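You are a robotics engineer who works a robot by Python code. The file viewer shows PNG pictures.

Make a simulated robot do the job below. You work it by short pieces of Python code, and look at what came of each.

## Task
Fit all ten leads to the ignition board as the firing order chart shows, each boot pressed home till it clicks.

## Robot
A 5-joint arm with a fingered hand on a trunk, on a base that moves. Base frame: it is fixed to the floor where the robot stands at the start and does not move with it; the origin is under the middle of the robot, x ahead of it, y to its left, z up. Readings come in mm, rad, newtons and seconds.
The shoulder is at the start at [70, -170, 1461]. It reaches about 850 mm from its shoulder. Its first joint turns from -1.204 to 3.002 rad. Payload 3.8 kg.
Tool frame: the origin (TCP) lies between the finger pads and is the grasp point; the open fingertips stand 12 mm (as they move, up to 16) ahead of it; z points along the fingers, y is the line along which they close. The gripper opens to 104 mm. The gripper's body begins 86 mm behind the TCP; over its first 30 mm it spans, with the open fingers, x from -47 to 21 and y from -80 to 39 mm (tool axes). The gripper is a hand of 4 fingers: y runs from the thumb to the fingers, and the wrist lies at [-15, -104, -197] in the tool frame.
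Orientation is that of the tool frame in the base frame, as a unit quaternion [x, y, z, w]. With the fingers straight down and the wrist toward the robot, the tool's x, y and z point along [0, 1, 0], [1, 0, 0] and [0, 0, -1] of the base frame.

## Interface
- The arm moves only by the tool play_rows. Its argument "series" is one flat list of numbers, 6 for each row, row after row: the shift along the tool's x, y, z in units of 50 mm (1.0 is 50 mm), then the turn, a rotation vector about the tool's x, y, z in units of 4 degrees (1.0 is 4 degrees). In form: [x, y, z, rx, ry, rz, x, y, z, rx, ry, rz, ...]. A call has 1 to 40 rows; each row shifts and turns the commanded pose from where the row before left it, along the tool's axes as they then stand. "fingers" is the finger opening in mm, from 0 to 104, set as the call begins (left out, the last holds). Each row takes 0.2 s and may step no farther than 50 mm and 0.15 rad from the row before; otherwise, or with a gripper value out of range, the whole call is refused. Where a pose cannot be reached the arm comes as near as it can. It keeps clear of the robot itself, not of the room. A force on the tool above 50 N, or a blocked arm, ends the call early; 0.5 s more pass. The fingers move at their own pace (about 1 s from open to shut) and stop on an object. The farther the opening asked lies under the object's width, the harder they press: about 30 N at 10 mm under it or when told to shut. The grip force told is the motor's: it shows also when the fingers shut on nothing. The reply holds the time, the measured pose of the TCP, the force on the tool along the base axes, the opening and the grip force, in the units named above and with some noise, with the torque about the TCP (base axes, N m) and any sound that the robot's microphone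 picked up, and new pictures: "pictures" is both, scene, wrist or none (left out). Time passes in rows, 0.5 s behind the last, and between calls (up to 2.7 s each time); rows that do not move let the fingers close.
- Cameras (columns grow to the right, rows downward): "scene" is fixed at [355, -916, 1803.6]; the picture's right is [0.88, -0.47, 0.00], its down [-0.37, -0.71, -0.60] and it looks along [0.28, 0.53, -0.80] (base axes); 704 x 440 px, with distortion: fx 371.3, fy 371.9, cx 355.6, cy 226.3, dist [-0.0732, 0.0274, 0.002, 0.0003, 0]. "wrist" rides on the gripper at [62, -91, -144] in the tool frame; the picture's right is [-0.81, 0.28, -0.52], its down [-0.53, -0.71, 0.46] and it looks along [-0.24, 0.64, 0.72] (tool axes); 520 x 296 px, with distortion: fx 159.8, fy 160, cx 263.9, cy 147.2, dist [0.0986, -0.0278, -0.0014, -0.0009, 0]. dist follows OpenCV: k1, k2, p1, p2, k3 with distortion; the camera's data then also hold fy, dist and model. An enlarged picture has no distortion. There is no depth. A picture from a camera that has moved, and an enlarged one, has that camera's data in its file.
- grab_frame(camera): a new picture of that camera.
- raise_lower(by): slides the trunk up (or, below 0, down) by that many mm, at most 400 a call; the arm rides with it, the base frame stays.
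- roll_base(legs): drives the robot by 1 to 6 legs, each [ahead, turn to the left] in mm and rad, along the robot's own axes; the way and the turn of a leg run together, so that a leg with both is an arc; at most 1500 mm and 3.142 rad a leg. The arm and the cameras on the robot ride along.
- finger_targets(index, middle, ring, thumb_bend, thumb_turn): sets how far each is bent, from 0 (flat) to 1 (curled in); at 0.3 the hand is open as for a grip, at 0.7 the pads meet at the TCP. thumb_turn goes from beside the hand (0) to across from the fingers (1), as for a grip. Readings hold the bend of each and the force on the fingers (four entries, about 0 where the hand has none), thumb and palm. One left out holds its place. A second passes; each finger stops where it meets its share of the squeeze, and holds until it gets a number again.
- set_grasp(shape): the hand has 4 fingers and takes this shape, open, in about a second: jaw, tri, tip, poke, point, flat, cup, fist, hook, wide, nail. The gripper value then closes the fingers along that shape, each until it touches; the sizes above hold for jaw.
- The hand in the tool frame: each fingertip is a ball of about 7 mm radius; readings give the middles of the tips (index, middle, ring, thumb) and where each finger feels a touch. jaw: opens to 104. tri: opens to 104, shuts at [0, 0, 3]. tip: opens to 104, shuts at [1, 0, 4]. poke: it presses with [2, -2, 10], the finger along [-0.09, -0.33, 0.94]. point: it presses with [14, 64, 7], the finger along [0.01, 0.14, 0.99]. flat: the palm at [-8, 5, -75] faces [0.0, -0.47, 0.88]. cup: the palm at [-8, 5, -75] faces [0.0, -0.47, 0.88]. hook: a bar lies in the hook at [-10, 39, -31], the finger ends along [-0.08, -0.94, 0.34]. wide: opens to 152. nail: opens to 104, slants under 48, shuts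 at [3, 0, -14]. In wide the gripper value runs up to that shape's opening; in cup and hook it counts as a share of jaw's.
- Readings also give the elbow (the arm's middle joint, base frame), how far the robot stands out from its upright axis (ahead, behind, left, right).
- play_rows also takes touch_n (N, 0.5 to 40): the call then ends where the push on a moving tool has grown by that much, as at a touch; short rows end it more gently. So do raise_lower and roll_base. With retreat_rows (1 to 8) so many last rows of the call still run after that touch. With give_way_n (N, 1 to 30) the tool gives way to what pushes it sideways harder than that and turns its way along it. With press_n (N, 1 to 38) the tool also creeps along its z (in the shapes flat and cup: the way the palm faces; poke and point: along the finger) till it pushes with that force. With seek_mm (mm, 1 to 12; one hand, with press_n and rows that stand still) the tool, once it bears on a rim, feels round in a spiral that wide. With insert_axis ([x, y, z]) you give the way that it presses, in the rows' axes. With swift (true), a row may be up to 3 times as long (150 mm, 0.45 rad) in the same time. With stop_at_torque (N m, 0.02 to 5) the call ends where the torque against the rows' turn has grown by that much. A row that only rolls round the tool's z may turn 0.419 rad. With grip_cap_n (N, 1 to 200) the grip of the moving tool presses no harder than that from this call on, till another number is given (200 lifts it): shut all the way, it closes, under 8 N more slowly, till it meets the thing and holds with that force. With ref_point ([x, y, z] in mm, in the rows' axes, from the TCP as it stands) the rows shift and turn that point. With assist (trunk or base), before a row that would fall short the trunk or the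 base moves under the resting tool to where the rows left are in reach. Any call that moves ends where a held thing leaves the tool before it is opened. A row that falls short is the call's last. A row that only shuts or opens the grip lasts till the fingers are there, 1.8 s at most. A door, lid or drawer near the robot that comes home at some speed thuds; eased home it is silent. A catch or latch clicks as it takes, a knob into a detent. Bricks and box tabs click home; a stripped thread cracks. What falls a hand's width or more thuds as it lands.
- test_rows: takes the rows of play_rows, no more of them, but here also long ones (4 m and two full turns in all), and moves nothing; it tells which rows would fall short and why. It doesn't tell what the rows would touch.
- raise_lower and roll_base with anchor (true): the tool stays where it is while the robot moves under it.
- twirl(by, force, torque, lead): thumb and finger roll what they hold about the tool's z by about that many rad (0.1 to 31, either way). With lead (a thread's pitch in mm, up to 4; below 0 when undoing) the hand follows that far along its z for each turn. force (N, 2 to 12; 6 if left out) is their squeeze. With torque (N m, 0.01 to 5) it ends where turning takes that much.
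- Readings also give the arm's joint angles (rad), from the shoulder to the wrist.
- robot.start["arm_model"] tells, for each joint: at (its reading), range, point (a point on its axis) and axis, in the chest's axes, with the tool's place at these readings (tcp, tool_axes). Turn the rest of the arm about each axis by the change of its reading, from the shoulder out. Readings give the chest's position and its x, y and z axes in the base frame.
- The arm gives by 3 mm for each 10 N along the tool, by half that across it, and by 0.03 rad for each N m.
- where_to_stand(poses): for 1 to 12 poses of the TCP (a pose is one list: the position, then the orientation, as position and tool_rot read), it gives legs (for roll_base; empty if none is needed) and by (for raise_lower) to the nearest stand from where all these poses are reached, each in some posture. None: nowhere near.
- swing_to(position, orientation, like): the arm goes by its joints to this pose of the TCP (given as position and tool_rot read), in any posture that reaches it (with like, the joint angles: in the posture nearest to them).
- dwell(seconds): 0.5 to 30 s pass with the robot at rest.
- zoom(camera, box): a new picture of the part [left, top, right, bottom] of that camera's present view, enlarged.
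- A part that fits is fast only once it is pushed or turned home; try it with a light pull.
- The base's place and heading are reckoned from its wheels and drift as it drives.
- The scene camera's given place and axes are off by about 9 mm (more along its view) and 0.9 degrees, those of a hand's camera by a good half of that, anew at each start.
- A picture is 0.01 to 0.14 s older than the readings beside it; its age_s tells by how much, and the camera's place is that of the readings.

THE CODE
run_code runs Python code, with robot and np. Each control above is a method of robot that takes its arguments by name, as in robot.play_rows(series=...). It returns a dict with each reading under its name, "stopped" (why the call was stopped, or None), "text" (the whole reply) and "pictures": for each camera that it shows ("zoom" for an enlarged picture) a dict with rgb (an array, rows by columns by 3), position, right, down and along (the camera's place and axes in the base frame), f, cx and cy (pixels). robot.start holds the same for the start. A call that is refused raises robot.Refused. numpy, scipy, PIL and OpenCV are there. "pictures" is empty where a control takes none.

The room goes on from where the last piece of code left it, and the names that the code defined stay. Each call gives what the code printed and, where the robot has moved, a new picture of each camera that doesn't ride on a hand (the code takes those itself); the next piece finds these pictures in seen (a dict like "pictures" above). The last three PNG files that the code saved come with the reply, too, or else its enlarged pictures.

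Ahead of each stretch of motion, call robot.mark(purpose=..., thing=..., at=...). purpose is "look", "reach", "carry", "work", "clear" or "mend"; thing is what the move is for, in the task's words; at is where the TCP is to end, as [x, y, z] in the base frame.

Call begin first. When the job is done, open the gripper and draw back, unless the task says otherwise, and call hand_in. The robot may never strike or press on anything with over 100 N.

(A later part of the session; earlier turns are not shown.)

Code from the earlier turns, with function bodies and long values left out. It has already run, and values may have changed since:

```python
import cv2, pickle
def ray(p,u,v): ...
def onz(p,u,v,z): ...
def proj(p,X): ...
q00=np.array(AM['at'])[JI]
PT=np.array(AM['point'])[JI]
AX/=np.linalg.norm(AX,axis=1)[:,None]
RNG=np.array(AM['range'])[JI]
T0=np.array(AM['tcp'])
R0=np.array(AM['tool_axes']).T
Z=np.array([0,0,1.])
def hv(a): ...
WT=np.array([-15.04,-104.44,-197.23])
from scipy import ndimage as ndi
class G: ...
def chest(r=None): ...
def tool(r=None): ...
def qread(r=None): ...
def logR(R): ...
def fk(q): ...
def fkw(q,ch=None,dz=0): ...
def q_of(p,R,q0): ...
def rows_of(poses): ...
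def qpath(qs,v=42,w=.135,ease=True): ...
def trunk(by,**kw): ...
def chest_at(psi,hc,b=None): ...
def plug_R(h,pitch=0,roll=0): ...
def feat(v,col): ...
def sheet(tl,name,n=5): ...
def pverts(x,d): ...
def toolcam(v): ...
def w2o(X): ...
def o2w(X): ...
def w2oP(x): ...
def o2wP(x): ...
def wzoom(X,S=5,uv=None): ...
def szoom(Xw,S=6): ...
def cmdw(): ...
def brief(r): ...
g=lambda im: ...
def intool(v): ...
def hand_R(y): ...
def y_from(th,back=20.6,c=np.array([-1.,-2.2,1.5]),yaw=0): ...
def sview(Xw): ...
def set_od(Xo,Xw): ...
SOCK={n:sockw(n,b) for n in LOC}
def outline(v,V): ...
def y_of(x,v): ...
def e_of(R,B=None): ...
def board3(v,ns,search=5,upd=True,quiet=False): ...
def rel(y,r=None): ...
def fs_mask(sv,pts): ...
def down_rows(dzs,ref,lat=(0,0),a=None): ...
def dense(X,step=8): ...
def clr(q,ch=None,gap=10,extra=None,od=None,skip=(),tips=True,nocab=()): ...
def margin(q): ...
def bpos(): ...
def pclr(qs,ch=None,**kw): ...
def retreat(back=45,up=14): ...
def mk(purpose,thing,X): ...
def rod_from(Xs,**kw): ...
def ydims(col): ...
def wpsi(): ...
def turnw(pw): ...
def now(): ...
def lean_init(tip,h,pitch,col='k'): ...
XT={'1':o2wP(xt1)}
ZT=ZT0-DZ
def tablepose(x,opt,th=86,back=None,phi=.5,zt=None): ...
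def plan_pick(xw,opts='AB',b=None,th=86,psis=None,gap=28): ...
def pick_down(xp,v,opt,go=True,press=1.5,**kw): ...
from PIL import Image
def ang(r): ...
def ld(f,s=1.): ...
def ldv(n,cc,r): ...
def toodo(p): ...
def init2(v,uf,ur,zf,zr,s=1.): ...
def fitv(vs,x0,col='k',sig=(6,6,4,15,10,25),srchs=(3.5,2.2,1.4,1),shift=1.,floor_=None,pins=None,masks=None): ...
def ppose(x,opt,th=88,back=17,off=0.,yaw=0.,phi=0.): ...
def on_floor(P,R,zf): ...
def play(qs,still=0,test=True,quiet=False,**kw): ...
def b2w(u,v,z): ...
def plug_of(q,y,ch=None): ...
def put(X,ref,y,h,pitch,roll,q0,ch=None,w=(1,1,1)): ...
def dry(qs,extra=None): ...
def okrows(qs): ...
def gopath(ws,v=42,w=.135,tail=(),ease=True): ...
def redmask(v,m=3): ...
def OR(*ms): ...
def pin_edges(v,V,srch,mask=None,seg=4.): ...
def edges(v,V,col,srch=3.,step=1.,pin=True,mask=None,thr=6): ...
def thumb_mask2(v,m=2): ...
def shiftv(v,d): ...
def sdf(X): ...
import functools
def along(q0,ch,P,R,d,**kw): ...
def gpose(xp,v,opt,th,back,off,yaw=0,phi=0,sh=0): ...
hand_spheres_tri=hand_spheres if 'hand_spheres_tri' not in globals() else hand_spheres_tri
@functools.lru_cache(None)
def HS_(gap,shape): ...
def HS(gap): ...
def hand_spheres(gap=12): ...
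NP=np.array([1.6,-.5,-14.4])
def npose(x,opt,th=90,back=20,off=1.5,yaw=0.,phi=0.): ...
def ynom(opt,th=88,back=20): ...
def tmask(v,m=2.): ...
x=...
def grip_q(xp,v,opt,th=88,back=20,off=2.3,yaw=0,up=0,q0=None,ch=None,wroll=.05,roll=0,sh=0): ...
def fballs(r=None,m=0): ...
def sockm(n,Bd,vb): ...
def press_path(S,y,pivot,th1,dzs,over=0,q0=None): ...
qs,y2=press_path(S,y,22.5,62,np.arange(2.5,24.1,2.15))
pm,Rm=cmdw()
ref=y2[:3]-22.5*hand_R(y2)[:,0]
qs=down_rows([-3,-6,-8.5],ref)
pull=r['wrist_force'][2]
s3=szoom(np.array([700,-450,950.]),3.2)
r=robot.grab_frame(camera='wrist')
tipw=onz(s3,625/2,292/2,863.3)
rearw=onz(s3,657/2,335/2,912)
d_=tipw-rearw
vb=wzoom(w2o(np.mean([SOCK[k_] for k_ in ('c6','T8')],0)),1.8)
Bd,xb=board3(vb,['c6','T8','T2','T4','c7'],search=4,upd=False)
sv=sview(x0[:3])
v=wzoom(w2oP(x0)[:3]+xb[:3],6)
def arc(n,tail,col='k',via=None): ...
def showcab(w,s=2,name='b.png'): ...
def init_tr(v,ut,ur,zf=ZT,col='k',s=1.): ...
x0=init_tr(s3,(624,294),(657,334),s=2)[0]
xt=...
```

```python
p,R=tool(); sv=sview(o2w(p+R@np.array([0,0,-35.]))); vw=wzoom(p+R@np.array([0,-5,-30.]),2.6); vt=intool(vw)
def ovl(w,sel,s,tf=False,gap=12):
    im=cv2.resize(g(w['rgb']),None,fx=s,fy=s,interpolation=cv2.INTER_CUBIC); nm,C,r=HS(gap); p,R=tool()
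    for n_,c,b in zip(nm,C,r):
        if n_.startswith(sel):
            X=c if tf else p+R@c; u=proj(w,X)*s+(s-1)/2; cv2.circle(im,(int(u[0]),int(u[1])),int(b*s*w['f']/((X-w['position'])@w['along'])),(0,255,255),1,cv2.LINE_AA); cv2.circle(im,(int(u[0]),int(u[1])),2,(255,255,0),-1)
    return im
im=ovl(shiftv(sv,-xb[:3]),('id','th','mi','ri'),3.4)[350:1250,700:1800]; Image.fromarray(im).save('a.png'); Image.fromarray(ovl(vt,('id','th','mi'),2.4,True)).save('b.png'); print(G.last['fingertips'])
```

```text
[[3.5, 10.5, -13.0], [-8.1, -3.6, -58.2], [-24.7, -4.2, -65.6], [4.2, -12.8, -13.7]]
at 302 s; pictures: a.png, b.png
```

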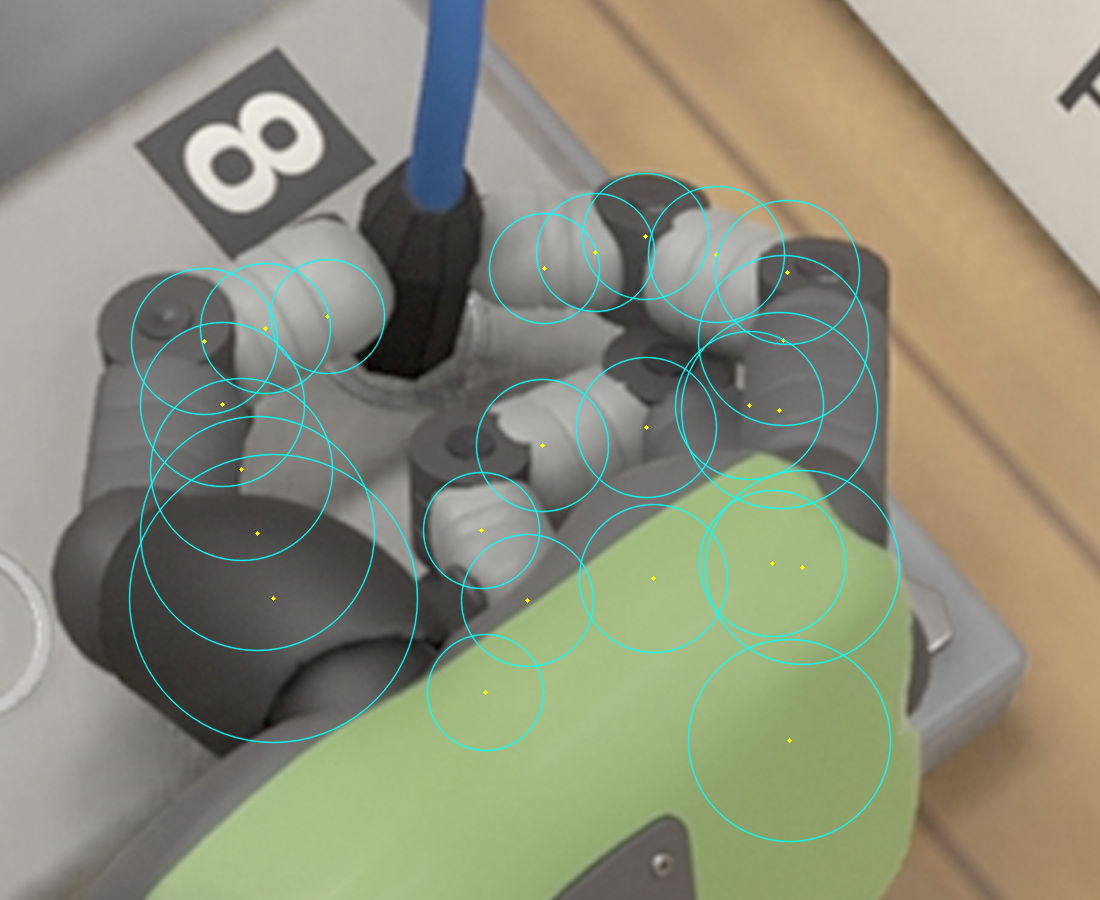

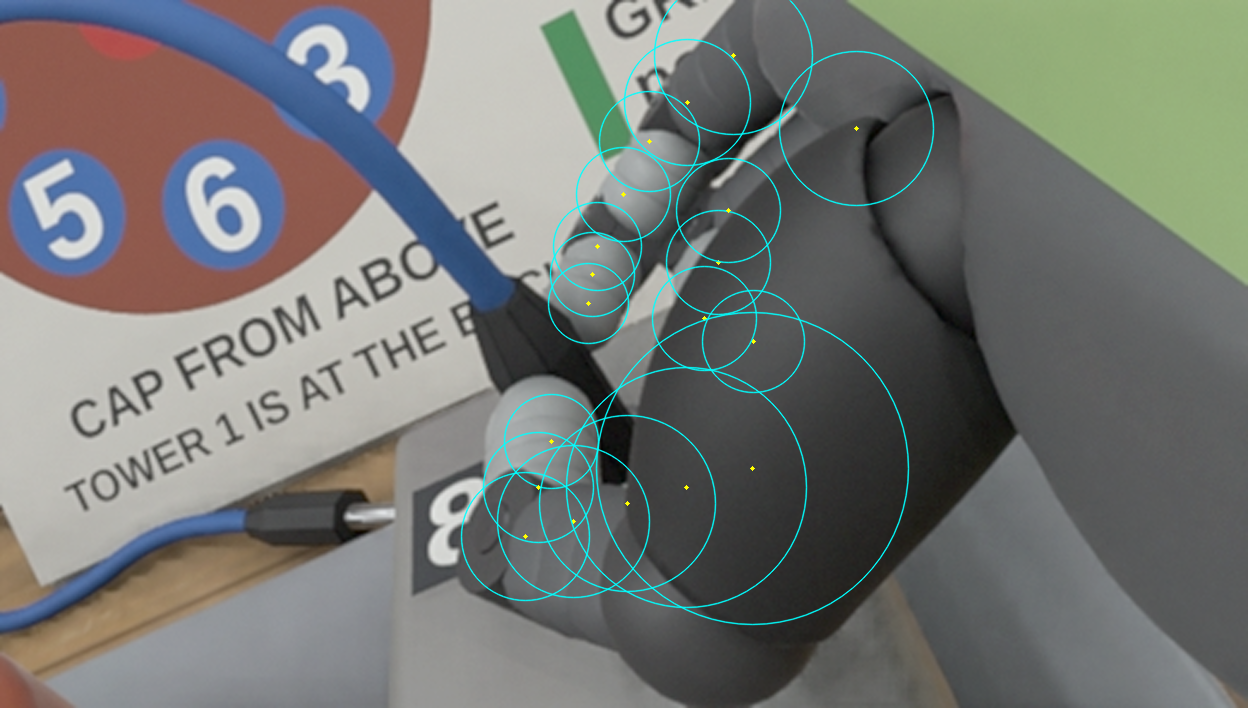

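```python
@functools.lru_cache(None)
def HS_(gap,shape):
    if shape=='tri': return hand_spheres_tri(gap)
    h=gap/2-4.; S=[]; o=gap>15
    def chain(n,pts,m=2):
        for i,(a,b) in enumerate(zip(pts[:-1],pts[1:])):
            for t in np.arange(m)/m: S.append((n+str(i),*(np.array(a)*(1-t)+np.array(b)*t)))
        S.append((n+str(len(pts)-1),*pts[-1]))
    chain('idx',[(2,10.5+h,-13.5,6.8),(3,26+h,-13,7.8),(6,43+h*.6,-23,8.8),(11,33,-58,11.5)])
    chain('mid',[(-9,-4,-47,7),(-9,6,-33,8),(-10,20,-32,8.5),(-10.5,33,-31,9),(-11,31,-60,11.5)] if o else [(-8,-3.6,-58,7),(-9,0,-42,8),(-10,15,-37,8.5),(-10.5,30,-34,9),(-11,31,-60,11.5)],1)
    chain('ring',[(-25.4,-7,-55,7),(-26,2,-41,8),(-28,18,-38,8.5),(-30,33,-37,9),(-33,27,-64,12)] if o else [(-25,-5,-66,7),(-26,-2,-49,8),(-28,14,-43,8.5),(-30,30,-39,9),(-33,27,-64,12)],1)
    chain('th',[(2,-13.3-h*.85,-14.5,7.6),(1,-31.5-h*.8,-15,8.7),(-1,-39-h*.4,-43,11.5),(-3,-28,-62,17)])
    S+=[('palm',-13,8,-86,32),('palm2',-13,-25,-106,33),('palm3',-15,-50,-128,36),('flange',-15,-71,-153,42),('wrist',-15,-104,-197,47),('cam',66,-99,-152,19),('stalk',38,-98,-165,12)]
    return [s[0] for s in S],np.array([s[1:4] for s in S],float),np.array([s[4] for s in S],float)
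def tmask(v,m=2.):
    t=np.array(v['r']['fingertips'][3]); vt=intool(v); h=-t[1]-13.3; k_=np.clip((2.3-t[2])/17.3,0,1)
    d=np.array([0,-21-h*.85,-7.])*(1-k_)+np.array([1,-31.5-h*.9,-15.])*k_; mp=np.array([-1,-28-h*.45,-27.])*(1-k_)+np.array([-1,-39-h*.45,-43.])*k_
    pts=[(t,8.3),(d,9.3),(mp,12),(np.array([-3,-30-h*.1,-60]),17.5),(np.array([-8,-28,-85.]),22),(np.array([-13,-25,-106.]),33)]
    M=np.zeros(v['rgb'].shape[:2],np.uint8)
    for (a,ra),(b,rb) in zip(pts[:-1],pts[1:]):
        for s in np.linspace(0,1,8):
            c=a+(b-a)*s; u=proj(vt,c); cv2.circle(M,(int(u[0]),int(u[1])),int((ra+(rb-ra)*s)*v['f']/((c-vt['position'])@vt['along'])+m),1,-1)
    f=lambda c:(not(0<=c[0]<M.shape[1] and 0<=c[1]<M.shape[0])) or M[int(c[1]),int(c[0])]>0
    f.M=M; return f
NG=np.array([2.5,-1.5,-10.5])   # the boot's axis when seated in the nails
def ynom(opt,th=88,back=22.5): return y_from(th if opt=='A' else -th,back,c=NG)
import time
t0=time.time(); [fk(G.q) for _ in range(200)]; print((time.time()-t0)/200)
# fast forward kinematics for many joint vectors
def rodv(a,t):
    K=np.array([[0,-a[2],a[1]],[a[2],0,-a[0]],[-a[1],a[0],0]]); return np.eye(3)+np.sin(t)[:,None,None]*K+(1-np.cos(t))[:,None,None]*(K@K)
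def fkv(Q):
    Q=np.atleast_2d(Q); R=np.broadcast_to(np.eye(3),(len(Q),3,3)); t=np.zeros((len(Q),3)); ax=[]; pt=[]
    for i in range(5):
        ax.append(R@AX[i]); pt.append(t+R@PT[i]); Ri=rodv(AX[i]/np.linalg.norm(AX[i]),Q[:,i]-q00[i]); t=t+np.einsum('nij,nj->ni',R,PT[i]-Ri@PT[i]); R=R@Ri
    return R@T0+t,R@R0,np.stack(ax,1),np.stack(pt,1)
def ik5(Xc,ac,ref,a,Q0,it=25):
    """many at once, chest axes: the tool's point ref at Xc and its axis a along ac"""
    Q=np.array(Q0,float).copy(); lo=RNG[:,0]+.02; hi=RNG[:,1]-.02; lo[2]=.15
    for _ in range(it):
        p,R,ax,pt=fkv(Q); X=p+R@ref; A=R@a; r=np.c_[Xc-X,200*(ac-A)]
        Jm=np.concatenate([np.cross(ax,X[:,None]-pt),200*np.cross(ax,A[:,None])],2); H=Jm@Jm.transpose(0,2,1)+np.eye(5)*(20+.01*(r*r).sum(1))[:,None,None]
        dq=np.linalg.solve(H,(Jm@r[...,None]))[...,0]; dq*=np.minimum(1,.5/(np.abs(dq).max(1)+1e-9))[:,None]; Q=np.clip(Q+dq,lo,hi)
    p,R,ax,pt=fkv(Q); err=np.abs(np.c_[Xc-(p+R@ref),200*(ac-R@a)]).max(1); return Q,err,p,R
print(np.abs(fkv(G.q)[0][0]-fk(G.q)[0]).max())
SEED=np.array([[q1_,q2_,q3_,q4_,q5_] for q1_,q2_ in ((-.8,1.4),(-.3,.8),(.3,.2)) for q3_,q4_ in ((1.5,-.7),(1.,.8)) for q5_ in (-1.8,0,2.)])
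def stand_grid(bs,psis,hcs): return np.array([[b[0],b[1],p_,h] for b in bs for p_ in psis for h in hcs],float)
def tochest(ST,X,vec=False):
    c,s=np.cos(np.radians(ST[:,2])),np.sin(np.radians(ST[:,2])); D=np.broadcast_to(X,(len(ST),3))-(0 if vec else ST[:,[0,1,3]]); return np.c_[c*D[:,0]+s*D[:,1],-s*D[:,0]+c*D[:,1],D[:,2]]
def toworldR(ST,R): return rodv(Z,np.radians(ST[:,2]))@R
def all_ik(ST,X,aw,ref,a,m=.1,seed=SEED):
    n=len(seed); S2=np.repeat(ST,n,0); Q,err,p,R=ik5(tochest(S2,X),tochest(S2,aw,True),ref,a,np.tile(seed,(len(ST),1))); Rw=toworldR(S2,R)
    mg=np.minimum(np.minimum((Q-RNG[:,0]).min(1),(RNG[:,1]-Q).min(1)),Q[:,2]-.25); out=[[] for _ in ST]
    for i in np.where((err<.05)&(mg>m))[0]:
        L_=out[i//n]
        if all(np.abs(Q[i]-o[0]).max()>.05 for o in L_): L_.append((Q[i],Rw[i]))
    return out
def chst(s): return chest_at(s[2],s[3],s[:2])
Z3=np.zeros(3)
def own_of(n): return 'cap' if n[0] in 'TC' else {'c1':'bankL','c3':'bankL','c5':'bankL','c7':'bankL','mod':'mod','coil':'coil','coilS':'coil'}.get(n,'bankR')
def roll_of(Rw,y):
    A=Rw@hand_R(y); a=A[:,0]; B=plug_R(np.degrees(np.arctan2(a[1],a[0])),np.degrees(np.arcsin(np.clip(-a[2],-1,1)))).T@A; return np.degrees(np.arctan2(B[2,1],B[1,1]))
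def picks(ST,xw,opt,th=88,rmax=50,nocab=(),col='k',gap=27):
    y=ynom(opt,th); out=[]
    for s,L_ in zip(ST,all_ik(ST,xw[:3],plug_R(*xw[3:5])[:,0],y[:3],hand_R(y)[:,0])):
        o=[]
        for q,Rw in L_:
            up=plug_R(*xw[3:5]); ro=np.degrees(np.arctan2(-Rw[:,2]@up[:,1],-Rw[:,2]@up[:,2]))
            if abs(ro)<=rmax: h,so=clr(q,chst(s),gap,od=Z3,nocab=nocab); o.append(dict(q=q,roll=round(ro),hard=h,soft=so))
        out.append(o)
    return out
def inserts(ST,n,opt,er=(-180,180),p0=12,p1=None,nocab=(),col='k'):
    """entry with the hand pitched p0 (plug upright or leaning, roughly), home with p1"""
    p1=p1 or (28 if opt=='A' else 22); y=ynom(opt,90-p1); out=[]; y0=ynom(opt,90-p0); Lp=ydims(col)[4]
    H=all_ik(ST,SOCK[n]-[0,0,3],-Z,y[:3],hand_R(y)[:,0])
    for s,L_ in zip(ST,H):
        o=[]
        for q,Rw in L_:
            e=e_of(Rw)
            if not er[0]<=e<=er[1]: continue
            q0,err,_,R0_=ik5(tochest(s[None],SOCK[n]+[0,0,Lp+6]),-Z[None],y0[:3],hand_R(y0)[:,0],q[None],it=8)
            if err[0]>.05 or margin(q0[0])<.08: continue
            h,so=clr(q,chst(s),10,od=Z3,skip=('boot '+n,),nocab=nocab); h0,s0=clr(q0[0],chst(s),10,od=Z3,nocab=nocab); h2=clr(q,chst(s),24,od=Z3,skip=('boot '+n,own_of(n)),nocab=nocab)[0]
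            o.append(dict(q=q,q0=q0[0],e=round(e),hard=min(h,h0,h2),soft=min(so,s0)))
        out.append(o)
    return out
def pair(ST,xw,opt,n,er=(-180,180),top=10,rmax=50,th=88,nocab=(),o=None,col='k',**kw):
    PK=picks(ST,xw,opt,th,rmax,nocab,col); keep=[i for i,p_ in enumerate(PK) if p_]; IN=inserts(ST[keep],n,opt,er,nocab=nocab,col=col,**kw); o=o or now(); out=[]
    for i,I in zip(keep,IN):
        for a_ in PK[i]:
            for b_ in I:
                s=ST[i]; c=abs(s[2]-o['psi'])/40+.5*(abs(s[2]-o['psi'])>1.5)+abs(s[3]-o['hc'])/200+np.linalg.norm(s[:2]-o['b'])/150+1.5*(np.linalg.norm(s[:2]-o['b'])>15)+np.abs(a_['q']-b_['q']).max()*.5+abs(a_['roll'])/60
                c+=sum(max(0,.3-margin(q))*5 for q in (a_['q'],b_['q'],b_['q0']))+max(0,8-a_['hard'][0])/3+max(0,5-b_['hard'][0])/2+max(0,15-a_['soft'][0])/20+max(0,10-b_['soft'][0])/20
                out.append((c,s,a_,b_))
    out.sort(key=lambda t:t[0])
    for c,s,a_,b_ in out[:top]: print('%.1f'%c,s.round(),'| pick',a_['q'],'roll',a_['roll'],a_['hard'],a_['soft'],'| e',b_['e'],b_['q'],b_['hard'],b_['soft'])
    return out
t0=time.time(); ST=stand_grid([bpos()],wpsi()+np.arange(-48,49,6),np.arange(1180,1481,30)); o8=pair(ST,XT['8'],'B','T8',er=(10,60),nocab=('8',)); print(time.time()-t0)
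```

```text
6.050348281860352e-05
1.1368683772161603e-13
3.0 [ 104. -290.   52. 1450.] | pick [ 0.26  0.59  0.92 -1.46  0.84] roll -19 (13.3, 'ring3', 'chart') (43.3, 'fore2', '1') | e 41 [-0.77  0.88  0.73  1.46 -0.71] (9.2, 'idx2', 'cap') (23.5, 'idx0', '1')
3.1 [ 104. -290.   52. 1420.] | pick [ 0.16  0.62  1.15 -1.56  0.88] roll -15 (15.3, 'ring3', 'chart') (28.5, 'fore2', '1') | e 48 [-0.84  0.96  0.78  1.53 -0.72] (9.2, 'idx2', 'cap') (25.9, 'idx0', '1')
3.3 [ 104. -290.   46. 1390.] | pick [ 0.41  0.56  0.98 -1.7   0.71] roll -27 (9.3, 'idx1', 'table') (18.1, 'fore2', '1') | e 52 [-0.89  1.1   0.96  1.46 -0.7 ] (9.2, 'idx2', 'cap') (26.7, 'idx0', '1')
3.9 [ 104. -290.   52. 1390.] | pick [ 0.09  0.67  1.32 -1.63  0.9 ] roll -11 (17.1, 'ring3', 'chart') (18.6, 'fore1', '1') | e 56 [-0.91  1.05  0.8   1.61 -0.74] (9.2, 'idx2', 'cap') (27.5, 'idx0', '1')
3.9 [ 104. -290.   58. 1420.] | pick [-0.09  0.72  1.32 -1.49  1.07] roll -4 (18.7, 'th1', 'plate') (20.3, 'flange', '1') | e 50 [-0.83  0.89  0.58  1.68 -0.75] (9.2, 'idx2', 'cap') (26.2, 'idx0', '1')
4.2 [ 104. -290.   58. 1450.] | pick [-0.01  0.67  1.15 -1.42  1.03] roll -8 (18.5, 'ring3', 'chart') (30.5, 'flange', '1') | e 43 [-0.74  0.82  0.51  1.63 -0.73] (9.2, 'idx2', 'cap') (23.9, 'idx0', '1')
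5.2 [ 104. -290.   46. 1360.] | pick [ 0.34  0.59  1.18 -1.79  0.72] roll -23 (11.4, 'idx1', 'table') (1.3, 'fore2', '1') | e 60 [-0.94  1.2   0.96  1.56 -0.72] (9.2, 'idx2', 'cap') (28.4, 'idx0', '1')
0.3641085624694824
at 302 s; pictures: none, as the robot has not moved
```

```python
from scipy.spatial import cKDTree
def spheres(Q,ST,gap,extra=None):
    p,R,ax,pt=fkv(Q); nm,C,r=HS(gap)
    if extra is not None: ex=np.atleast_2d(extra); C=np.vstack([C,ex[:,:3]]); r=np.r_[r,ex[:,3]]; nm=nm+['plug']*len(ex)
    X=p[:,None]+np.einsum('nij,mj->nmi',R,C); W=p+R@WT; el=pt[:,2]; sh=pt[:,1]
    X=np.concatenate([X,np.stack([W+(el-W)*t for t in (.2,.4,.6,.8,1)]+[el+(sh-el)*.25],1)],1); r=np.r_[r,44,50,55,58,72,62]; nm=nm+['fore1','fore2','fore3','fore4','elbow','upper']
    B=rodv(Z,np.radians(ST[:,2])); return np.einsum('nij,nmj->nmi',B,X)+ST[:,None,[0,1,3]],r,nm,np.einsum('nij,nj->ni',B,p)+ST[:,[0,1,3]],B@R
def dists(X,r,tree,skip=()):
    F=X.reshape(-1,3); D=sdf(F); h=np.min([d for k_,d in D.items() if k_ not in skip],0).reshape(X.shape[:2])-r
    s=(tree.query(F,distance_upper_bound=140)[0].clip(max=140).reshape(X.shape[:2])-r-3.5) if tree is not None else h*0+99
    return h,s
def here(): return np.r_[bpos(),wpsi(),chest()[0][2]]
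def plan(q0,q1,s0=None,mids=(),gap=12,extra=None,nocab=(),skip=(),n=(16,),mh=28,ms=25,lift=60,init=None,more=None,k=5.,quiet=False,wq=(70,70,60,45,22),fixmid=None):
    """joint path from q0 at stand s0 to q1; `mids` are the stands passed (arm at rest) after the first n[0] nodes"""
    s0=here() if s0 is None else np.array(s0,float); mids=[np.array(m,float) for m in mids]; s1=mids[-1] if mids else s0; N=sum(n)+1; im=n[0] if mids else None
    idx=list(range(N)); ST=[s0 if (im is None or i<=im) else s1 for i in range(N)]
    for a_,b_ in zip([s0]+mids[:-1],mids):
        m=int(np.abs((b_-a_)/[25,25,2.5,25]).max())+1
        for t in np.arange(1,m+1)/m: idx.append(im); ST.append(a_+(b_-a_)*t)
    idx=np.array(idx); ST=np.array(ST); pts=[C for k_,C in G.cab.items() if k_ not in nocab]; tree=cKDTree(np.vstack(pts)) if pts else None
    def ev(Q):
        X,r,nm,p,R=spheres(Q[idx],ST,gap,extra); h,s=dists(X,r,tree,skip); return h,s,p,R,nm
    Q=np.linspace(q0,q1,N) if init is None else np.array(init); h,s,p,R,nm=ev(Q); ii=idx[:,None]*1.
    if mids: ii=ii+np.r_[np.zeros(N),np.arange(1,len(idx)-N+1) if im==0 else np.zeros(len(idx)-N)][:,None]; jj=(N-1-idx)[:,None]+np.r_[np.where(np.arange(N)<=im,len(idx)-N,0),np.arange(len(idx)-N)[::-1]][:,None]
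    else: jj=N-1-ii
    last=len(idx)-1 if im==N-1 else N-1
    Mh=np.minimum(mh,np.minimum(h[0]+k*ii,h[last]+k*jj)); Ms=np.minimum(ms,np.minimum(s[0]+k*ii,s[last]+k*jj)); wq=np.array(wq,float); lo=RNG[:,0]+.12; hi=RNG[:,1]-.12; lo[2]=.36
    lo=np.minimum(lo,np.minimum(q0,q1)); hi=np.maximum(hi,np.maximum(q0,q1)); seg=[np.arange(N)] if im is None else [np.arange(im+1),np.r_[len(idx)-1,np.arange(im+1,N)]]
    def node(Q,up):
        h,s,p,R,_=ev(Q); F=np.c_[np.maximum(Mh-h,0)*2.2,np.maximum(Ms-s,0)*1.5,np.maximum(lo-Q[idx],0)*1500,np.maximum(Q[idx]-hi,0)*1500]
        if up: F=np.c_[F,np.maximum(up*np.sin(np.pi*np.clip(idx/(N-1),0,1))+np.minimum(z01[0],z01[1])-p[:,2],0)*3]
        if more: F=np.c_[F,more(p,R,idx/(N-1))]
        return F,np.c_[Q[idx]*wq,p*.45]
    z01=(p[0,2],p[last,2]); D=[]
    for sg_ in seg:
        if len(sg_)<2: continue
        E=np.eye(len(idx))[sg_]; D+=[np.diff(E,axis=0)*1.]+([np.diff(E,2,axis=0)*3.] if len(sg_)>2 else [])
    D=np.vstack(D); Sel=np.eye(N)[idx][:,1:-1]
    for up,its in ((lift,6),(0,30)) if lift else ((0,30),):
        lam=300.
        for it in range(its):
            F,U=node(Q,up); JF=[];JU=[]
            for j in range(5): Qp=Q.copy(); Qp[:,j]+=2e-3; F2,U2=node(Qp,up); JF.append((F2-F)/2e-3); JU.append((U2-U)/2e-3)
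            JF=np.stack(JF,-1); JU=np.stack(JU,-1); H=np.einsum('na,nij->aij',Sel,np.einsum('nmi,nmj->nij',JF,JF)); gr=Sel.T@np.einsum('nmi,nm->ni',JF,F)
            A=np.einsum('dn,nui,na->duai',D,JU,Sel,optimize=True).reshape(-1,(N-2)*5); rU=(D@U).ravel(); HH=A.T@A; gg=A.T@rU+gr.ravel()
            for a_ in range(N-2): HH[5*a_:5*a_+5,5*a_:5*a_+5]+=H[a_]
            c0=(F**2).sum()+rU@rU
            for tr in range(7):
                Qn=Q.copy(); Qn[1:-1]-=np.linalg.solve(HH+lam*np.eye(len(gg)),gg).reshape(-1,5); F2,U2=node(Qn,up); c1=(F2**2).sum()+((D@U2)**2).sum()
                if c1<c0: Q=Qn; lam*=.4; break
                lam*=5
            if c1>=c0 or (c0-c1<2e-4*c0): break
    h,s,p,R,nm=ev(Q); inner=np.ones(len(idx),bool); inner[[0,last]]=False; h=np.where(inner[:,None],h,999); s=np.where(inner[:,None],s,999)
    i,j=np.unravel_index(h.argmin(),h.shape); i2,j2=np.unravel_index(s.argmin(),s.shape)
    G.pl=dict(Q=Q,p=p,R=R,cost=min(c0,c1),hard=h.min(),soft=s.min(),ST=ST,idx=idx)
    if not quiet: print('cost %.0f hard %.0f %s @%d soft %.0f %s @%d top %.0f len %.0f'%(min(c0,c1),h.min(),nm[j],idx[i],s.min(),nm[j2],idx[i2],p[:,2].max(),sum(np.linalg.norm(np.diff(p[sg_],axis=0),axis=1).sum() for sg_ in seg)))
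    return (Q[1:],) if im is None else (Q[1:im+1],Q[im+1:])
def hover_of(q,s,up,y,wroll=.05):
    ch=chst(s); x=plug_of(q,y,ch); p,R=fkw(q,ch); Q,err,_,_=ik5(tochest(s[None],x[:3]-R[:,2]*up),tochest(s[None],plug_R(*x[3:5])[:,0],True),y[:3],hand_R(y)[:,0],q[None]); return Q[0]
c,s8,pk,ins=o8[0]; yB=ynom('B'); qh=hover_of(pk['q'],s8,45,yB); print(qh,roll_of(fkw(qh,chst(s8))[1],yB),roll_of(fkw(pk['q'],chst(s8))[1],yB))
qr=retreat(36,22)[-1]; s0=here(); t0=time.time()
for nm_,mids in (('trunk, turn',[np.r_[s0[:3],s8[3]],s8]),):
    W1,W2=plan(qr,qh,mids=mids,n=(9,11),gap=27,lift=200); print(time.time()-t0); print(G.pl['p'].round()); print(G.pl['Q'])
```

```text
[ 0.32  0.61  0.95 -1.55  0.8 ] -160.6345740685408 -160.78652664836133
cost 3742 hard 27 ring3 @9 soft 23 cam @11 top 1035 len 306
0.7846524715423584
[[ 659. -655.  963.]
 [ 668. -656.  969.]
 [ 678. -656.  975.]
 [ 687. -655.  981.]
 [ 697. -653.  987.]
 [ 706. -649.  991.]
 [ 715. -642.  995.]
 [ 722. -633.  998.]
 [ 729. -621. 1001.]
 [ 735. -609. 1002.]
 [ 821. -316. 1018.]
 [ 830. -309. 1001.]
 [ 836. -306.  984.]
 [ 840. -305.  968.]
 [ 840. -306.  953.]
 [ 835. -310.  941.]
 [ 826. -314.  931.]
 [ 814. -320.  924.]
 [ 797. -325.  919.]
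 [ 776. -331.  918.]
 [ 754. -337.  919.]
 [ 735. -609. 1019.]
 [ 735. -609. 1035.]
 [ 748. -582. 1035.]
 [ 760. -555. 1035.]
 [ 770. -528. 1035.]
 [ 780. -500. 1035.]
 [ 788. -471. 1035.]
 [ 795. -442. 1035.]
 [ 801. -413. 1035.]
 [ 805. -384. 1035.]
 [ 809. -355. 1035.]
 [ 811. -325. 1035.]]
[[-0.38  0.94  0.66  1.    2.13]
 [-0.35  0.95  0.65  1.02  1.93]
 [-0.33  0.96  0.64  1.05  1.74]
 [-0.31  0.98  0.64  1.06  1.56]
 [-0.3   0.99  0.66  1.06  1.4 ]
 [-0.3   1.    0.69  1.05  1.27]
 [-0.3   1.01  0.73  1.02  1.16]
 [-0.31  1.03  0.79  0.98  1.07]
 [-0.33  1.04  0.86  0.92  0.99]
 [-0.35  1.05  0.93  0.86  0.91]
 [-0.35  1.04  1.02  0.63  1.01]
 [-0.34  1.01  1.1   0.39  1.07]
 [-0.31  0.97  1.18  0.15  1.11]
 [-0.28  0.93  1.24 -0.1   1.12]
 [-0.22  0.87  1.28 -0.36  1.11]
 [-0.15  0.81  1.3  -0.6   1.08]
 [-0.06  0.76  1.29 -0.84  1.03]
 [ 0.03  0.71  1.25 -1.06  0.97]
 [ 0.13  0.67  1.18 -1.25  0.9 ]
 [ 0.23  0.63  1.08 -1.42  0.85]
 [ 0.32  0.61  0.95 -1.55  0.8 ]]
at 302 s; pictures: none, as the robot has not moved
```

```python
def arm(ws,v=42,w=.135,**kw):
    ws=list(ws)
    for s in (1,.8,.65,.5,.4):
        qs=qpath(ws,v=v*s,w=w*s)
        if len(qs)>40: break
        if okrows(qs): r=play(qs,test=False,**kw); dq=np.abs(G.q-ws[-1]).max(); assert dq<.12 or kw.get('touch_n'),'arm is off %.2f'%dq; return r
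    if len(qs)>40 and len(ws)>3: m=len(ws)//2; arm(ws[:m],v,w,**kw); return arm(ws[m:],v,w)
    raise Exception('no rows found')
def goto_stand(s):
    if abs(s[3]-chest()[0][2])>2.5: trunk(s[3]-chest()[0][2])
    if np.linalg.norm(s[:2]-bpos())>12: raise Exception('drive first')
    if abs(s[2]-wpsi())>.7: turnw(s[2])
def run(W,mids,pre=(),post=(),**kw):
    if len(W)==1: return arm(list(pre)+list(W[0])+list(post),**kw)
    if len(pre)+len(W[0]): arm(list(pre)+list(W[0]),**kw); kw.pop('fingers',None)
    for m in mids: goto_stand(m)
    if len(W[1])+len(post): arm(list(W[1])+list(post),**kw)
def release(ref,gap=24,up=0):
    play([G.q] if not up else down_rows([-up],ref),still=1,fingers=gap,test=False,quiet=True)
mids=[np.r_[s0[:3],s8[3]],s8]
W=plan(qr,qh,mids=mids,n=(9,11),gap=27,lift=200,mh=35,ms=50); print(G.pl['p'][:21:2].round())
assert G.pl['soft']>20 and G.pl['hard']>8
mk('clear','blue lead in cylinder 8',o2w(fkw(qr)[0]))
release(ref); print(G.last['finger_gap'])
mk('reach','free end of the lead in cylinder 8',XT['8'][:3])
run(W,mids,pre=retreat(36,22))
x=w2oP(XT['8']); v=wzoom(x[:3]-12*plug_R(*x[3:5])[:,0],4); sv=sview(XT['8'][:3])
Image.fromarray(np.hstack([cv2.resize(g(v['rgb']),(900,512)),cv2.resize(g(sv['rgb']),(816,512))])).save('b.png')
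```

```text
cost 5705 hard 34 ring4 @9 soft 40 th0 @1 top 1114 len 454
[[ 659. -655.  963.]
 [ 663. -657. 1006.]
 [ 678. -643. 1040.]
 [ 699. -615. 1064.]
 [ 721. -579. 1077.]
 [ 799. -272. 1088.]
 [ 820. -267. 1040.]
 [ 829. -276.  999.]
 [ 821. -294.  963.]
 [ 795. -315.  935.]
 [ 754. -337.  919.]]
25.5
t 305.1 stop None pos [ 651.  -663.8  962.9] F [-0.5, 0.1, -0.1] M [-0.01, -0.01, 0.03] gap 25.5 grip 0.0 hc 1416.6 psi 28.1 {'out of reach, approached as far as the arm can': 'row 3 (row 3: the arm is stretched; short by 40.0 mm and 0.105 rad)'}
Traceback (most recent call last):
  File "code238", line 27, in <module>
    run(W,mids,pre=retreat(36,22))
    ~~~^^^^^^^^^^^^^^^^^^^^^^^^^^^
  File "code238", line 16, in run
    if len(pre)+len(W[0]): arm(list(pre)+list(W[0]),**kw); kw.pop('fingers',None)
                           ~~~^^^^^^^^^^^^^^^^^^^^^^^^^^^
  File "code238", line 7, in arm
    if okrows(qs): r=play(qs,test=False,**kw); dq=np.abs(G.q-ws[-1]).max(); assert dq<.12 or kw.get('touch_n'),'arm is off %.2f'%dq; return r
                                                                                   ^^^^^^^^^^^^^^^^^^^^^^^^^^^
AssertionError: arm is off 0.49
at 305 s; pictures: scene
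```

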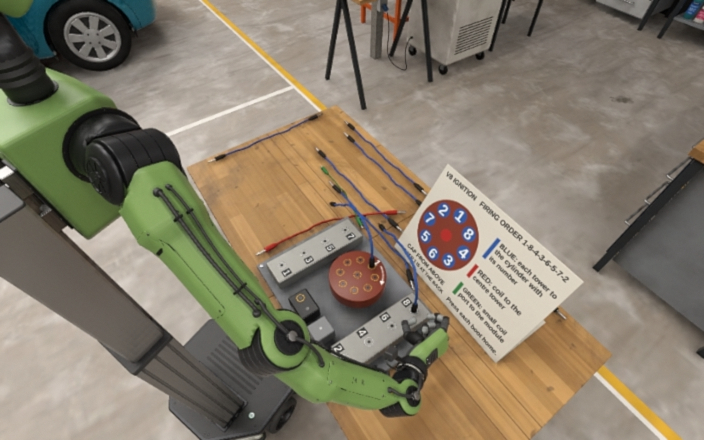

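```python
def short(r): return any(k_.startswith('out of reach') for k_ in r)
def arm(ws,v=36,w=.12,**kw):
    ws=[np.array(q) for q in ws]; sc=1.
    for attempt in range(4):
        for s in (1,.8,.65,.5,.4):
            qs=qpath(ws,v=v*s*sc,w=w*s*sc); cut=len(qs)>40; qs=qs[:40]
            if okrows(qs): break
        else: raise Exception('no rows found')
        r=play(qs,test=False,**kw); kw.pop('fingers',None)
        if r['stopped'] and not short(r): return r
        if not short(r) and not cut: assert np.abs(G.q-ws[-1]).max()<.15,'arm is off'; return r
        if short(r): sc*=.7
        i=int(np.argmin([np.abs(q-G.q).max() for q in ws])); 
        if i<len(ws)-1 and (np.abs(ws[i]-G.q).max()<.03 or (ws[i+1]-ws[i])@(G.q-ws[i])>0): i+=1
        ws=ws[i:]
    raise Exception('arm keeps falling short')
print(G.q,qr)
W=plan(G.q,qh,mids=mids,n=(9,11),gap=27,lift=200,mh=35,ms=50)
run(W,mids)
x=w2oP(XT['8']); v=wzoom(x[:3]-12*plug_R(*x[3:5])[:,0],4); sv=sview(XT['8'][:3])
Image.fromarray(np.hstack([cv2.resize(g(v['rgb']),(900,512)),cv2.resize(g(sv['rgb']),(816,512))])).save('b.png')
```

```text
[-0.38  0.94  0.66  1.01  2.13] [-0.38  0.94  0.66  1.    2.13]
cost 5595 hard 33 ring4 @9 soft 43 th0 @1 top 1114 len 449
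Traceback (most recent call last):
  File "code239", line 20, in <module>
    run(W,mids)
    ~~~^^^^^^^^
  File "code238", line 16, in run
    if len(pre)+len(W[0]): arm(list(pre)+list(W[0]),**kw); kw.pop('fingers',None)
                           ~~~^^^^^^^^^^^^^^^^^^^^^^^^^^^
  File "code239", line 9, in arm
    else: raise Exception('no rows found')
          ^^^^^^^^^^^^^^^^^^^^^^^^^^^^^^^^
Exception: no rows found
at 305 s; pictures: scene
```

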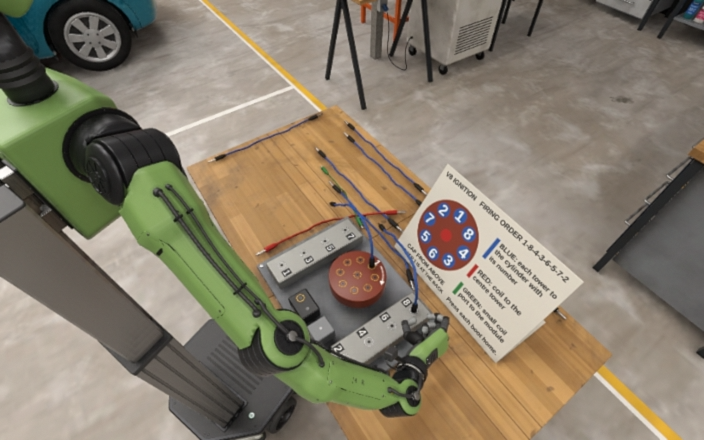

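```python
print(G.last['text']); print(W[0])
t=robot.test_rows(series=[0.]*6); print(t['text']); p,R=tool(); print((p+np.array(G.last['fingertips'])@R.T).round(1))
qs=qpath(list(W[0]),v=20,w=.07); print(robot.test_rows(series=rows_of([fk(q) for q in qs]))['text'])
for j in range(5): print(j,[dry([G.q+.03*s*np.eye(5)[j]]) for s in (-1,1)])
```

```text
time_s: 305.1
position: [651.0, -663.8, 962.9]
tool_rot: [0.671, 0.527, 0.434, -0.29]
wrist_force: [-0.5, 0.1, -0.1]
moment: [-0.01, -0.01, 0.03]
finger_gap: 25.5
finger_force: 0.0
shape: nail
bend: [0.71, 0.93, 0.95, 0.5, 1.0]
finger forces: [0.0, 0.1, 0.0, 0.0, 0.1, 0.1]
fingertips: [[1.8, 20.4, -13.1], [-8.0, -4.4, -47.8], [-25.0, -7.1, -56.6], [2.0, -20.4, -14.8]]
joint angles: [-0.382, 0.941, 0.0, 0.654, 0.0, 1.005, 2.131]
elbow: [329.0, -674.1, 1220.1]
out of reach, approached as far as the arm can: row 3 (row 3: the arm is stretched; short by 40.0 mm and 0.105 rad)
joints allow a turn about the tool's z of: [0.0, 0.0]
trunk travel left (down, up): [-870.0, 70.0]
robot x, y, heading: [96.4, -294.6, 0.495]
stands out: [339.0, 272.0, 309.0, 696.0]
chest position: [98.3, -295.2, 1416.6]
chest axes: [[0.8819, 0.4715, 0.0001], [-0.4715, 0.8819, 0.0004], [0.0001, -0.0004, 1.0]]
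[[-0.41  0.99  0.68  1.03  2.23]
 [-0.44  1.03  0.71  1.05  2.33]
 [-0.46  1.08  0.74  1.06  2.42]
 [-0.47  1.11  0.79  1.04  2.5 ]
 [-0.48  1.15  0.84  1.01  2.56]
 [-0.5   1.18  0.91  0.97  2.61]
 [-0.51  1.22  0.98  0.9   2.62]
 [-0.52  1.26  1.06  0.82  2.6 ]
 [-0.53  1.3   1.15  0.72  2.56]]
every row is in reach
fingertips at the last pose, as now bent (base frame): [[668.0, -683.0, 970.0], [635.0, -709.0, 974.0], [629.0, -724.0, 963.0], [630.0, -673.0, 968.0]]
[[ 667.1 -679.7  971.9]
 [ 633.  -706.7  977.3]
 [ 626.8 -721.1  966. ]
 [ 627.5 -669.8  970. ]]
would fall short: row 8, 12 (row 8: the arm can't take that pose from this posture; short by 18.0 mm and 0.017 rad; no clear posture reaches the last pose from here; with assist the robot looks for a place from which the rows are in reach)
fingertips at the last pose, as now bent (base frame): [[745.0, -584.0, 1083.0], [719.0, -616.0, 1091.0], [712.0, -631.0, 1080.0], [706.0, -581.0, 1089.0]]
0 ['ok', 'ok']
1 ['ok', 'ok']
2 ['ok', 'ok']
3 ['ok', 'ok']
4 ['ok', 'ok']
at 305 s; pictures: scene
```

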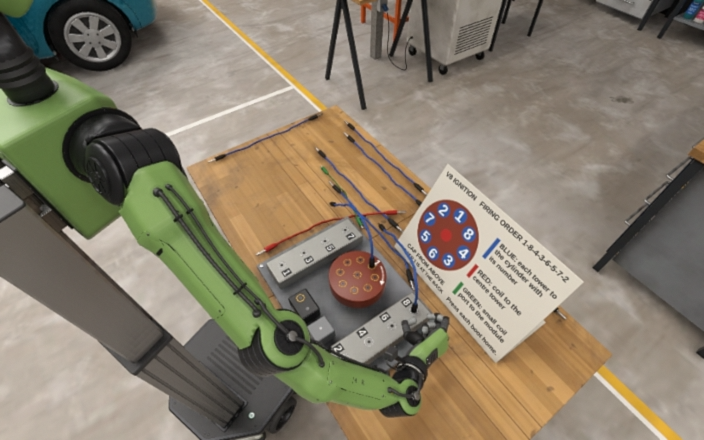

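```python
KT='fingertips at the last pose, as now bent (base frame)'
def getcmd():
    f=lambda s:np.array(robot.test_rows(series=s)[KT],float).mean(0)
    c0=f([0.]*6); z=f([0,0,70.,0,0,0])-c0; x=f([70.,0,0,0,0,0])-c0; z/=np.linalg.norm(z); x-=z*(x@z); x/=np.linalg.norm(x); R=np.stack([x,np.cross(z,x),z],1)
    return c0-R@np.array(G.last['fingertips']).mean(0),R
def sync(cw):
    G.cw=cw; c,A=chest(); G.cmd=(A.T@(cw[0]-c),A.T@cw[1]); G.q,_=q_of(*G.cmd,qread())
def cmdw(): return fkw(G.q)
def took(r,quiet=False,cw=None):
    G.last=r; G.log.append({a:b for a,b in r.items() if a!='pictures'}); sync(cw or getcmd())
    if not quiet: brief(r)
    return r
def play(qs,still=0,test=True,quiet=False,**kw):
    rows=rows_of([fk(q) for q in qs])+[0.]*(6*still); assert len(rows)<=240,len(rows); cw=fkw(qs[-1])
    if test and len(qs)>2:
        t=robot.test_rows(series=rows)
        if 'every row is in reach' not in t['text']: raise Exception(t['text'])
    r=robot.play_rows(series=rows,**kw)
    return took(r,quiet,None if (r['stopped'] or short(r) or any(k_ in kw for k_ in ('press_n','seek_mm','give_way_n'))) else cw)
t0=time.time(); pc_,Rc_=getcmd(); p,R=tool(); print(time.time()-t0,pc_-p,logR(Rc_@R.T)); sync((pc_,Rc_)); print(G.q-qread(),cmdw()[0]-p)
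W=plan(G.q,qh,mids=mids,n=(9,11),gap=27,lift=200,mh=35,ms=50)
run(W,mids)
p,R=tool(); print(getcmd()[0]-G.cw[0],G.cw[0]-p,logR(G.cw[1]@R.T))
x=w2oP(XT['8']); v=wzoom(x[:3]-12*plug_R(*x[3:5])[:,0],4); sv=sview(XT['8'][:3])
Image.fromarray(np.hstack([cv2.resize(g(v['rgb']),(900,512)),cv2.resize(g(sv['rgb']),(816,512))])).save('b.png')
```

```text
Traceback (most recent call last):
  File "code241", line 21, in <module>
    t0=time.time(); pc_,Rc_=getcmd(); p,R=tool(); print(time.time()-t0,pc_-p,logR(Rc_@R.T)); sync((pc_,Rc_)); print(G.q-qread(),cmdw()[0]-p)
                            ~~~~~~^^
  File "code241", line 5, in getcmd
    c0=f([0.]*6); z=f([0,0,70.,0,0,0])-c0; x=f([70.,0,0,0,0,0])-c0; z/=np.linalg.norm(z); x-=z*(x@z); x/=np.linalg.norm(x); R=np.stack([x,np.cross(z,x),z],1)
                    ~^^^^^^^^^^^^^^^^^
  File "code241", line 4, in <lambda>
    f=lambda s:np.array(robot.test_rows(series=s)[KT],float).mean(0)
                        ~~~~~~~~~~~~~~~^^^^^^^^^^
Refused: 70.0 is not a number from -30 to 30
at 305 s; pictures: scene
```

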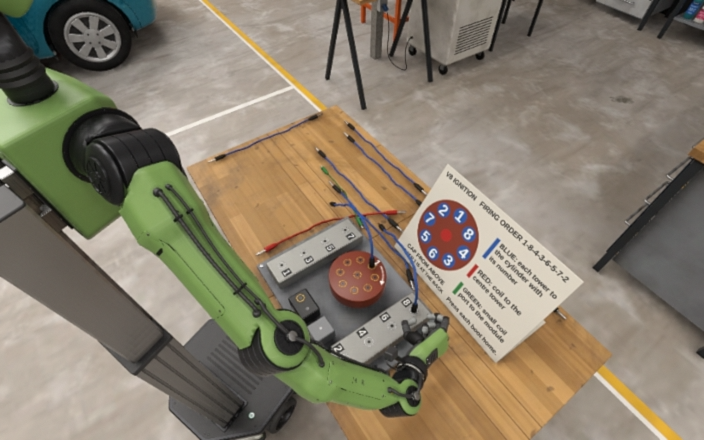

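```python
def getcmd():
    f=lambda s:np.array(robot.test_rows(series=s)[KT],float).mean(0)
    c0=f([0.]*6); z=f([0,0,6.,0,0,0])-c0; x=f([6.,0,0,0,0,0])-c0; z/=np.linalg.norm(z); x-=z*(x@z); x/=np.linalg.norm(x); R=np.stack([x,np.cross(z,x),z],1)
    return c0-R@np.array(G.last['fingertips']).mean(0),R
t0=time.time(); pc_,Rc_=getcmd(); p,R=tool(); print(time.time()-t0,pc_-p,logR(Rc_@R.T)*1000); sync((pc_,Rc_)); print(G.q-qread(),cmdw()[0]-p)
W=plan(G.q,qh,mids=mids,n=(9,11),gap=27,lift=200,mh=35,ms=50)
run(W,mids)
p,R=tool(); print(getcmd()[0]-G.cw[0],G.cw[0]-p,logR(G.cw[1]@R.T)*1000)
x=w2oP(XT['8']); v=wzoom(x[:3]-12*plug_R(*x[3:5])[:,0],4); sv=sview(XT['8'][:3])
Image.fromarray(np.hstack([cv2.resize(g(v['rgb']),(900,512)),cv2.resize(g(sv['rgb']),(816,512))])).save('b.png')
```

```text
0.28865790367126465 [ 1.9  -2.91 -2.47] [ 1.64 -1.27  0.48]
[ 0.01 -0.   -0.01  0.   -0.  ] [ 0.92 -2.12 -1.33]
cost 7501 hard 33 palm @9 soft 44 th0 @1 top 1137 len 529
t 307.5 stop None pos [ 727.5 -552.9 1103.9] F [-0.2, 0.8, -0.2] M [-0.02, -0.02, 0.02] gap 25.5 grip 0.0 hc 1416.6 psi 28.1 
t 308.6 stop None pos [ 728.3 -552.5 1136.9] F [0.4, 0.1, 0.4] M [0.01, -0.02, 0.03] gap 25.5 grip 0.1 hc 1449.6 psi 28.1 
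t 310.4 stop None pos [ 778.8 -270.5 1136.7] F [0.4, -0.4, -0.5] M [0.01, 0.02, 0.03] gap 25.5 grip 0.1 hc 1449.6 psi 52.5 
t 315.8 stop None pos [ 749.9 -339.9  919.3] F [0.2, -0.5, -0.7] M [-0.01, 0.03, 0.03] gap 25.4 grip 0.1 hc 1449.1 psi 52.5 
[-0.18  0.13 -0.3 ] [-0.72  1.42 -1.  ] [ 2.39 -1.22  2.75]
at 316 s; pictures: scene, b.png
```

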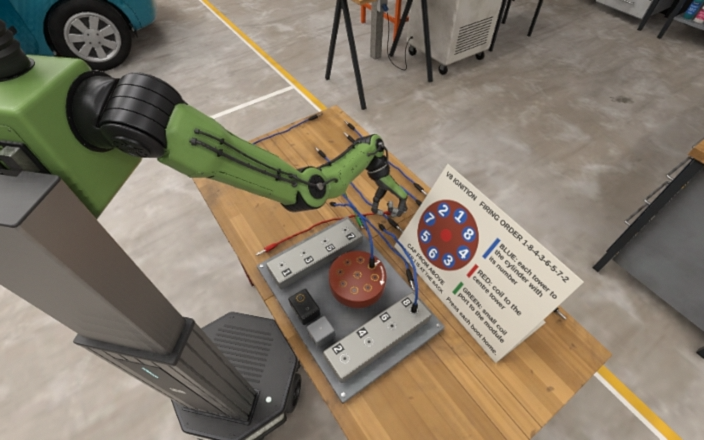

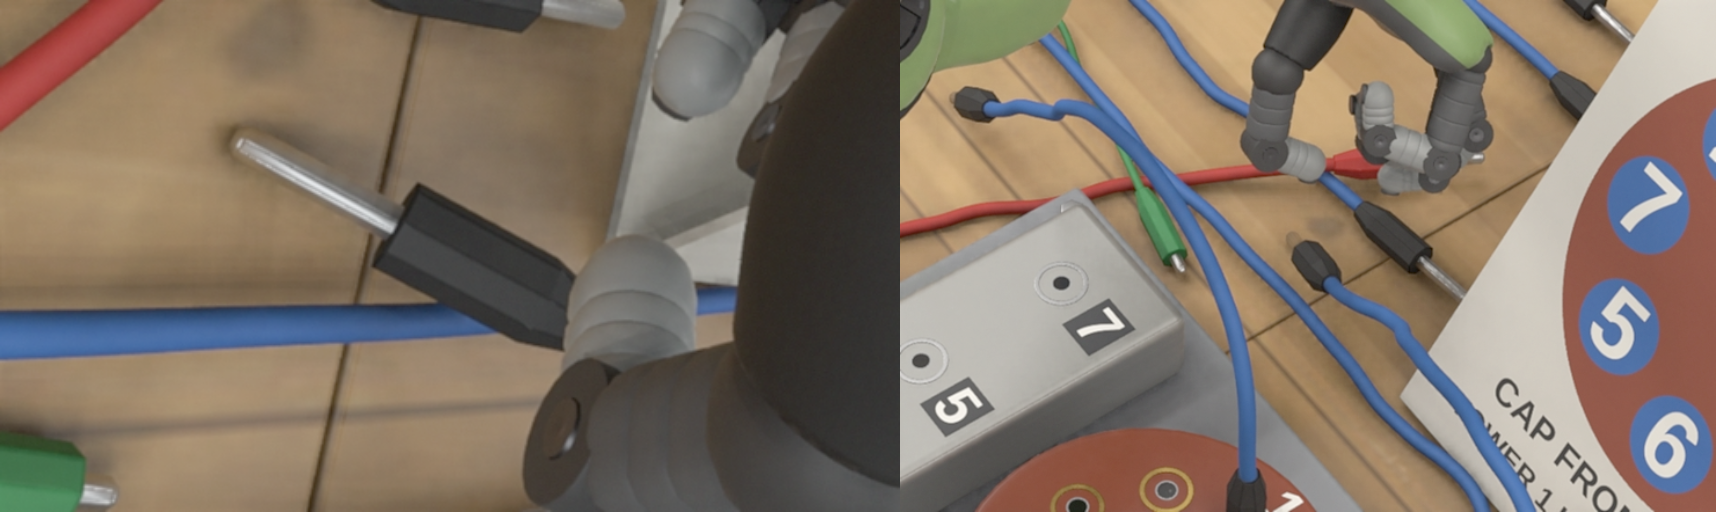

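```python
def coarse3(v,x,col,rad,mk_):
    """slide the model across the view until its outline lies on the plug"""
    d=ydims(col); O=outline(v,pverts(x,d)); H,W=v['rgb'].shape[:2]; ppm=v['f']/((x[:3]-v['position'])@v['along']); O=O[O[:,4]==1]; F=feat(v,col); best=None
    du=np.arange(-rad,rad+.1,.7)*ppm; U,V=np.meshgrid(du,du); P=O[None,:,:2]+np.stack([U.ravel(),V.ravel()],1)[:,None]
    s=lambda A,P,**k_:ndi.map_coordinates(A,[P[...,1],P[...,0]],order=1,**k_)
    ok=s(mk_.M.astype(np.float32),P,cval=1)<.5; sc=(np.clip(s(F,P+3*O[:,2:4],mode='nearest')-s(F,P-3*O[:,2:4],mode='nearest'),-35,35)*ok).sum(1); i=sc.argmax()
    return x+np.r_[(U.ravel()[i]*v['right']+V.ravel()[i]*v['down'])/ppm,0,0,0]
def see(xw,col='k',floor_=ZT,rad=12,scene=True,S=4,pin=True,sig=(6,6,3,6,5,25),upd=True,smask=None):
    x=w2oP(xw); d=ydims(col); v=wzoom(x[:3]-4*plug_R(*x[3:5])[:,0],S); m=tmask(v); fl=None if floor_ is None else floor_+1.
    x1=coarse3(v,x,col,rad,m); r=x1[:3]-v['position']; x1[:3]=v['position']+r*(x[2]+1-v['position'][2])/r[2] if abs(r[2])>.5*np.linalg.norm(r) else x1[:3]
    x1=fitv([v],x1,col,sig=(4,4,2,4,3,25),floor_=fl,masks=[m],pins=[pin],srchs=(2.5,1.6,1))
    if scene:
        od=G.od.copy(); set_od(x1[:3],xw[:3]); sv=sview(xw[:3]); sv=shiftv(sv,[0,0,-1.]); x1=fitv([v,sv],x1,col,sig=sig,floor_=fl,masks=[m,smask or fs_mask(sv,fballs(m=1))],pins=[pin,pin],srchs=(2,1.4,.9),shift=2.5)
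        if not upd: G.od=od
    sheet(G.tl,'a.png'); G.v=v; print('moved',(x1-x).round(1)); return x1,v
xp,v=see(XT['8'])
def grip_q(xp,v,opt,th=88,back=22,off=2.,yaw=0,up=0,q0=None,sh=0):
    c=NP+[0,-sh,off+up]; y=y_from(th if opt=='A' else -th,back,c=c); pc,Rc=toolcam(v); pm,Rm=cmdw(); dR=Rm@Rc.T; ch=chest(); a0=plug_R(*xp[3:5])[:,0]
    X=pm+dR@(xp[:3]-back*a0-pc); aw=dR@plug_R(xp[3]+yaw,xp[4])[:,0]
    Q,err,_,_=ik5((ch[1].T@(X-ch[0]))[None],(ch[1].T@aw)[None],c,hand_R(y)[:,0],np.array(G.q if q0 is None else q0)[None]); assert err[0]<.05,err; return Q[0]
qg=grip_q(xp,v,'B'); qm=grip_q(xp,v,'B',up=18); print(qg,clr(qg,gap=27,nocab=('8',)),plug_of(qg,yB))
assert clr(qg,gap=27,nocab=('8',))[0][0]>4
arm([qm,qg],v=14,w=.06)
def check(xp,col='k',pin=True,S=5.5):
    p,R=tool(); v=wzoom(p+R@np.array([8,0,-10]),S); x=fitv([v],xp,col,sig=(1.5,1.5,1.5,2,2,25),masks=[tmask(v)],pins=[pin],srchs=(2.5,1.6,1)); sheet(G.tl,'c.png'); y=y_of(x,v); print(y); rel(y); G.v=v; return x,y
xp2,y=check(xp)
```

```text
fit [ 736.96 -328.9   879.44   76.25   33.55    7.92] sd [0.  0.4 0.4 0.2 0.8 2.5] shift [] [137] 0.19
fit [ 736.94 -328.86  879.49   76.31   33.76    8.04] sd [0.  0.2 0.2 0.1 0.4 1.2] shift [ 0.17 -0.14 -0.09] [137, 73] 0.13
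moved [-0.4  0.9  1.6 -0.   1.6  0.5]
[ 0.34  0.58  0.79 -1.48  0.8 ] ((11.1, 'idx1', 'table'), (48.1, 'fore2', '1')) [ 736.22 -328.28  877.02   76.43   33.78   23.45]
t 317.3 stop None pos [ 726.1 -351.7  882.6] F [0.4, 0.1, 0.0] M [0.01, -0.03, 0.03] gap 25.4 grip 0.0 hc 1449.1 psi 52.5 
fit [ 737.19 -328.62  879.56   75.73   34.73   -3.36] sd [0.  0.3 0.3 0.2 0.7 0.8] shift [] [134] 0.37
[ 24.01  -0.66 -13.29 -87.54   0.88   0.  ]
   index back 21.9 boot outward by -1.1 side 21.4
   middle back 33.5 boot outward by 33.1 side -3.2
   thumb back 22.4 boot outward by 0.6 side -19.4
at 317 s; pictures: scene, a.png, c.png
```

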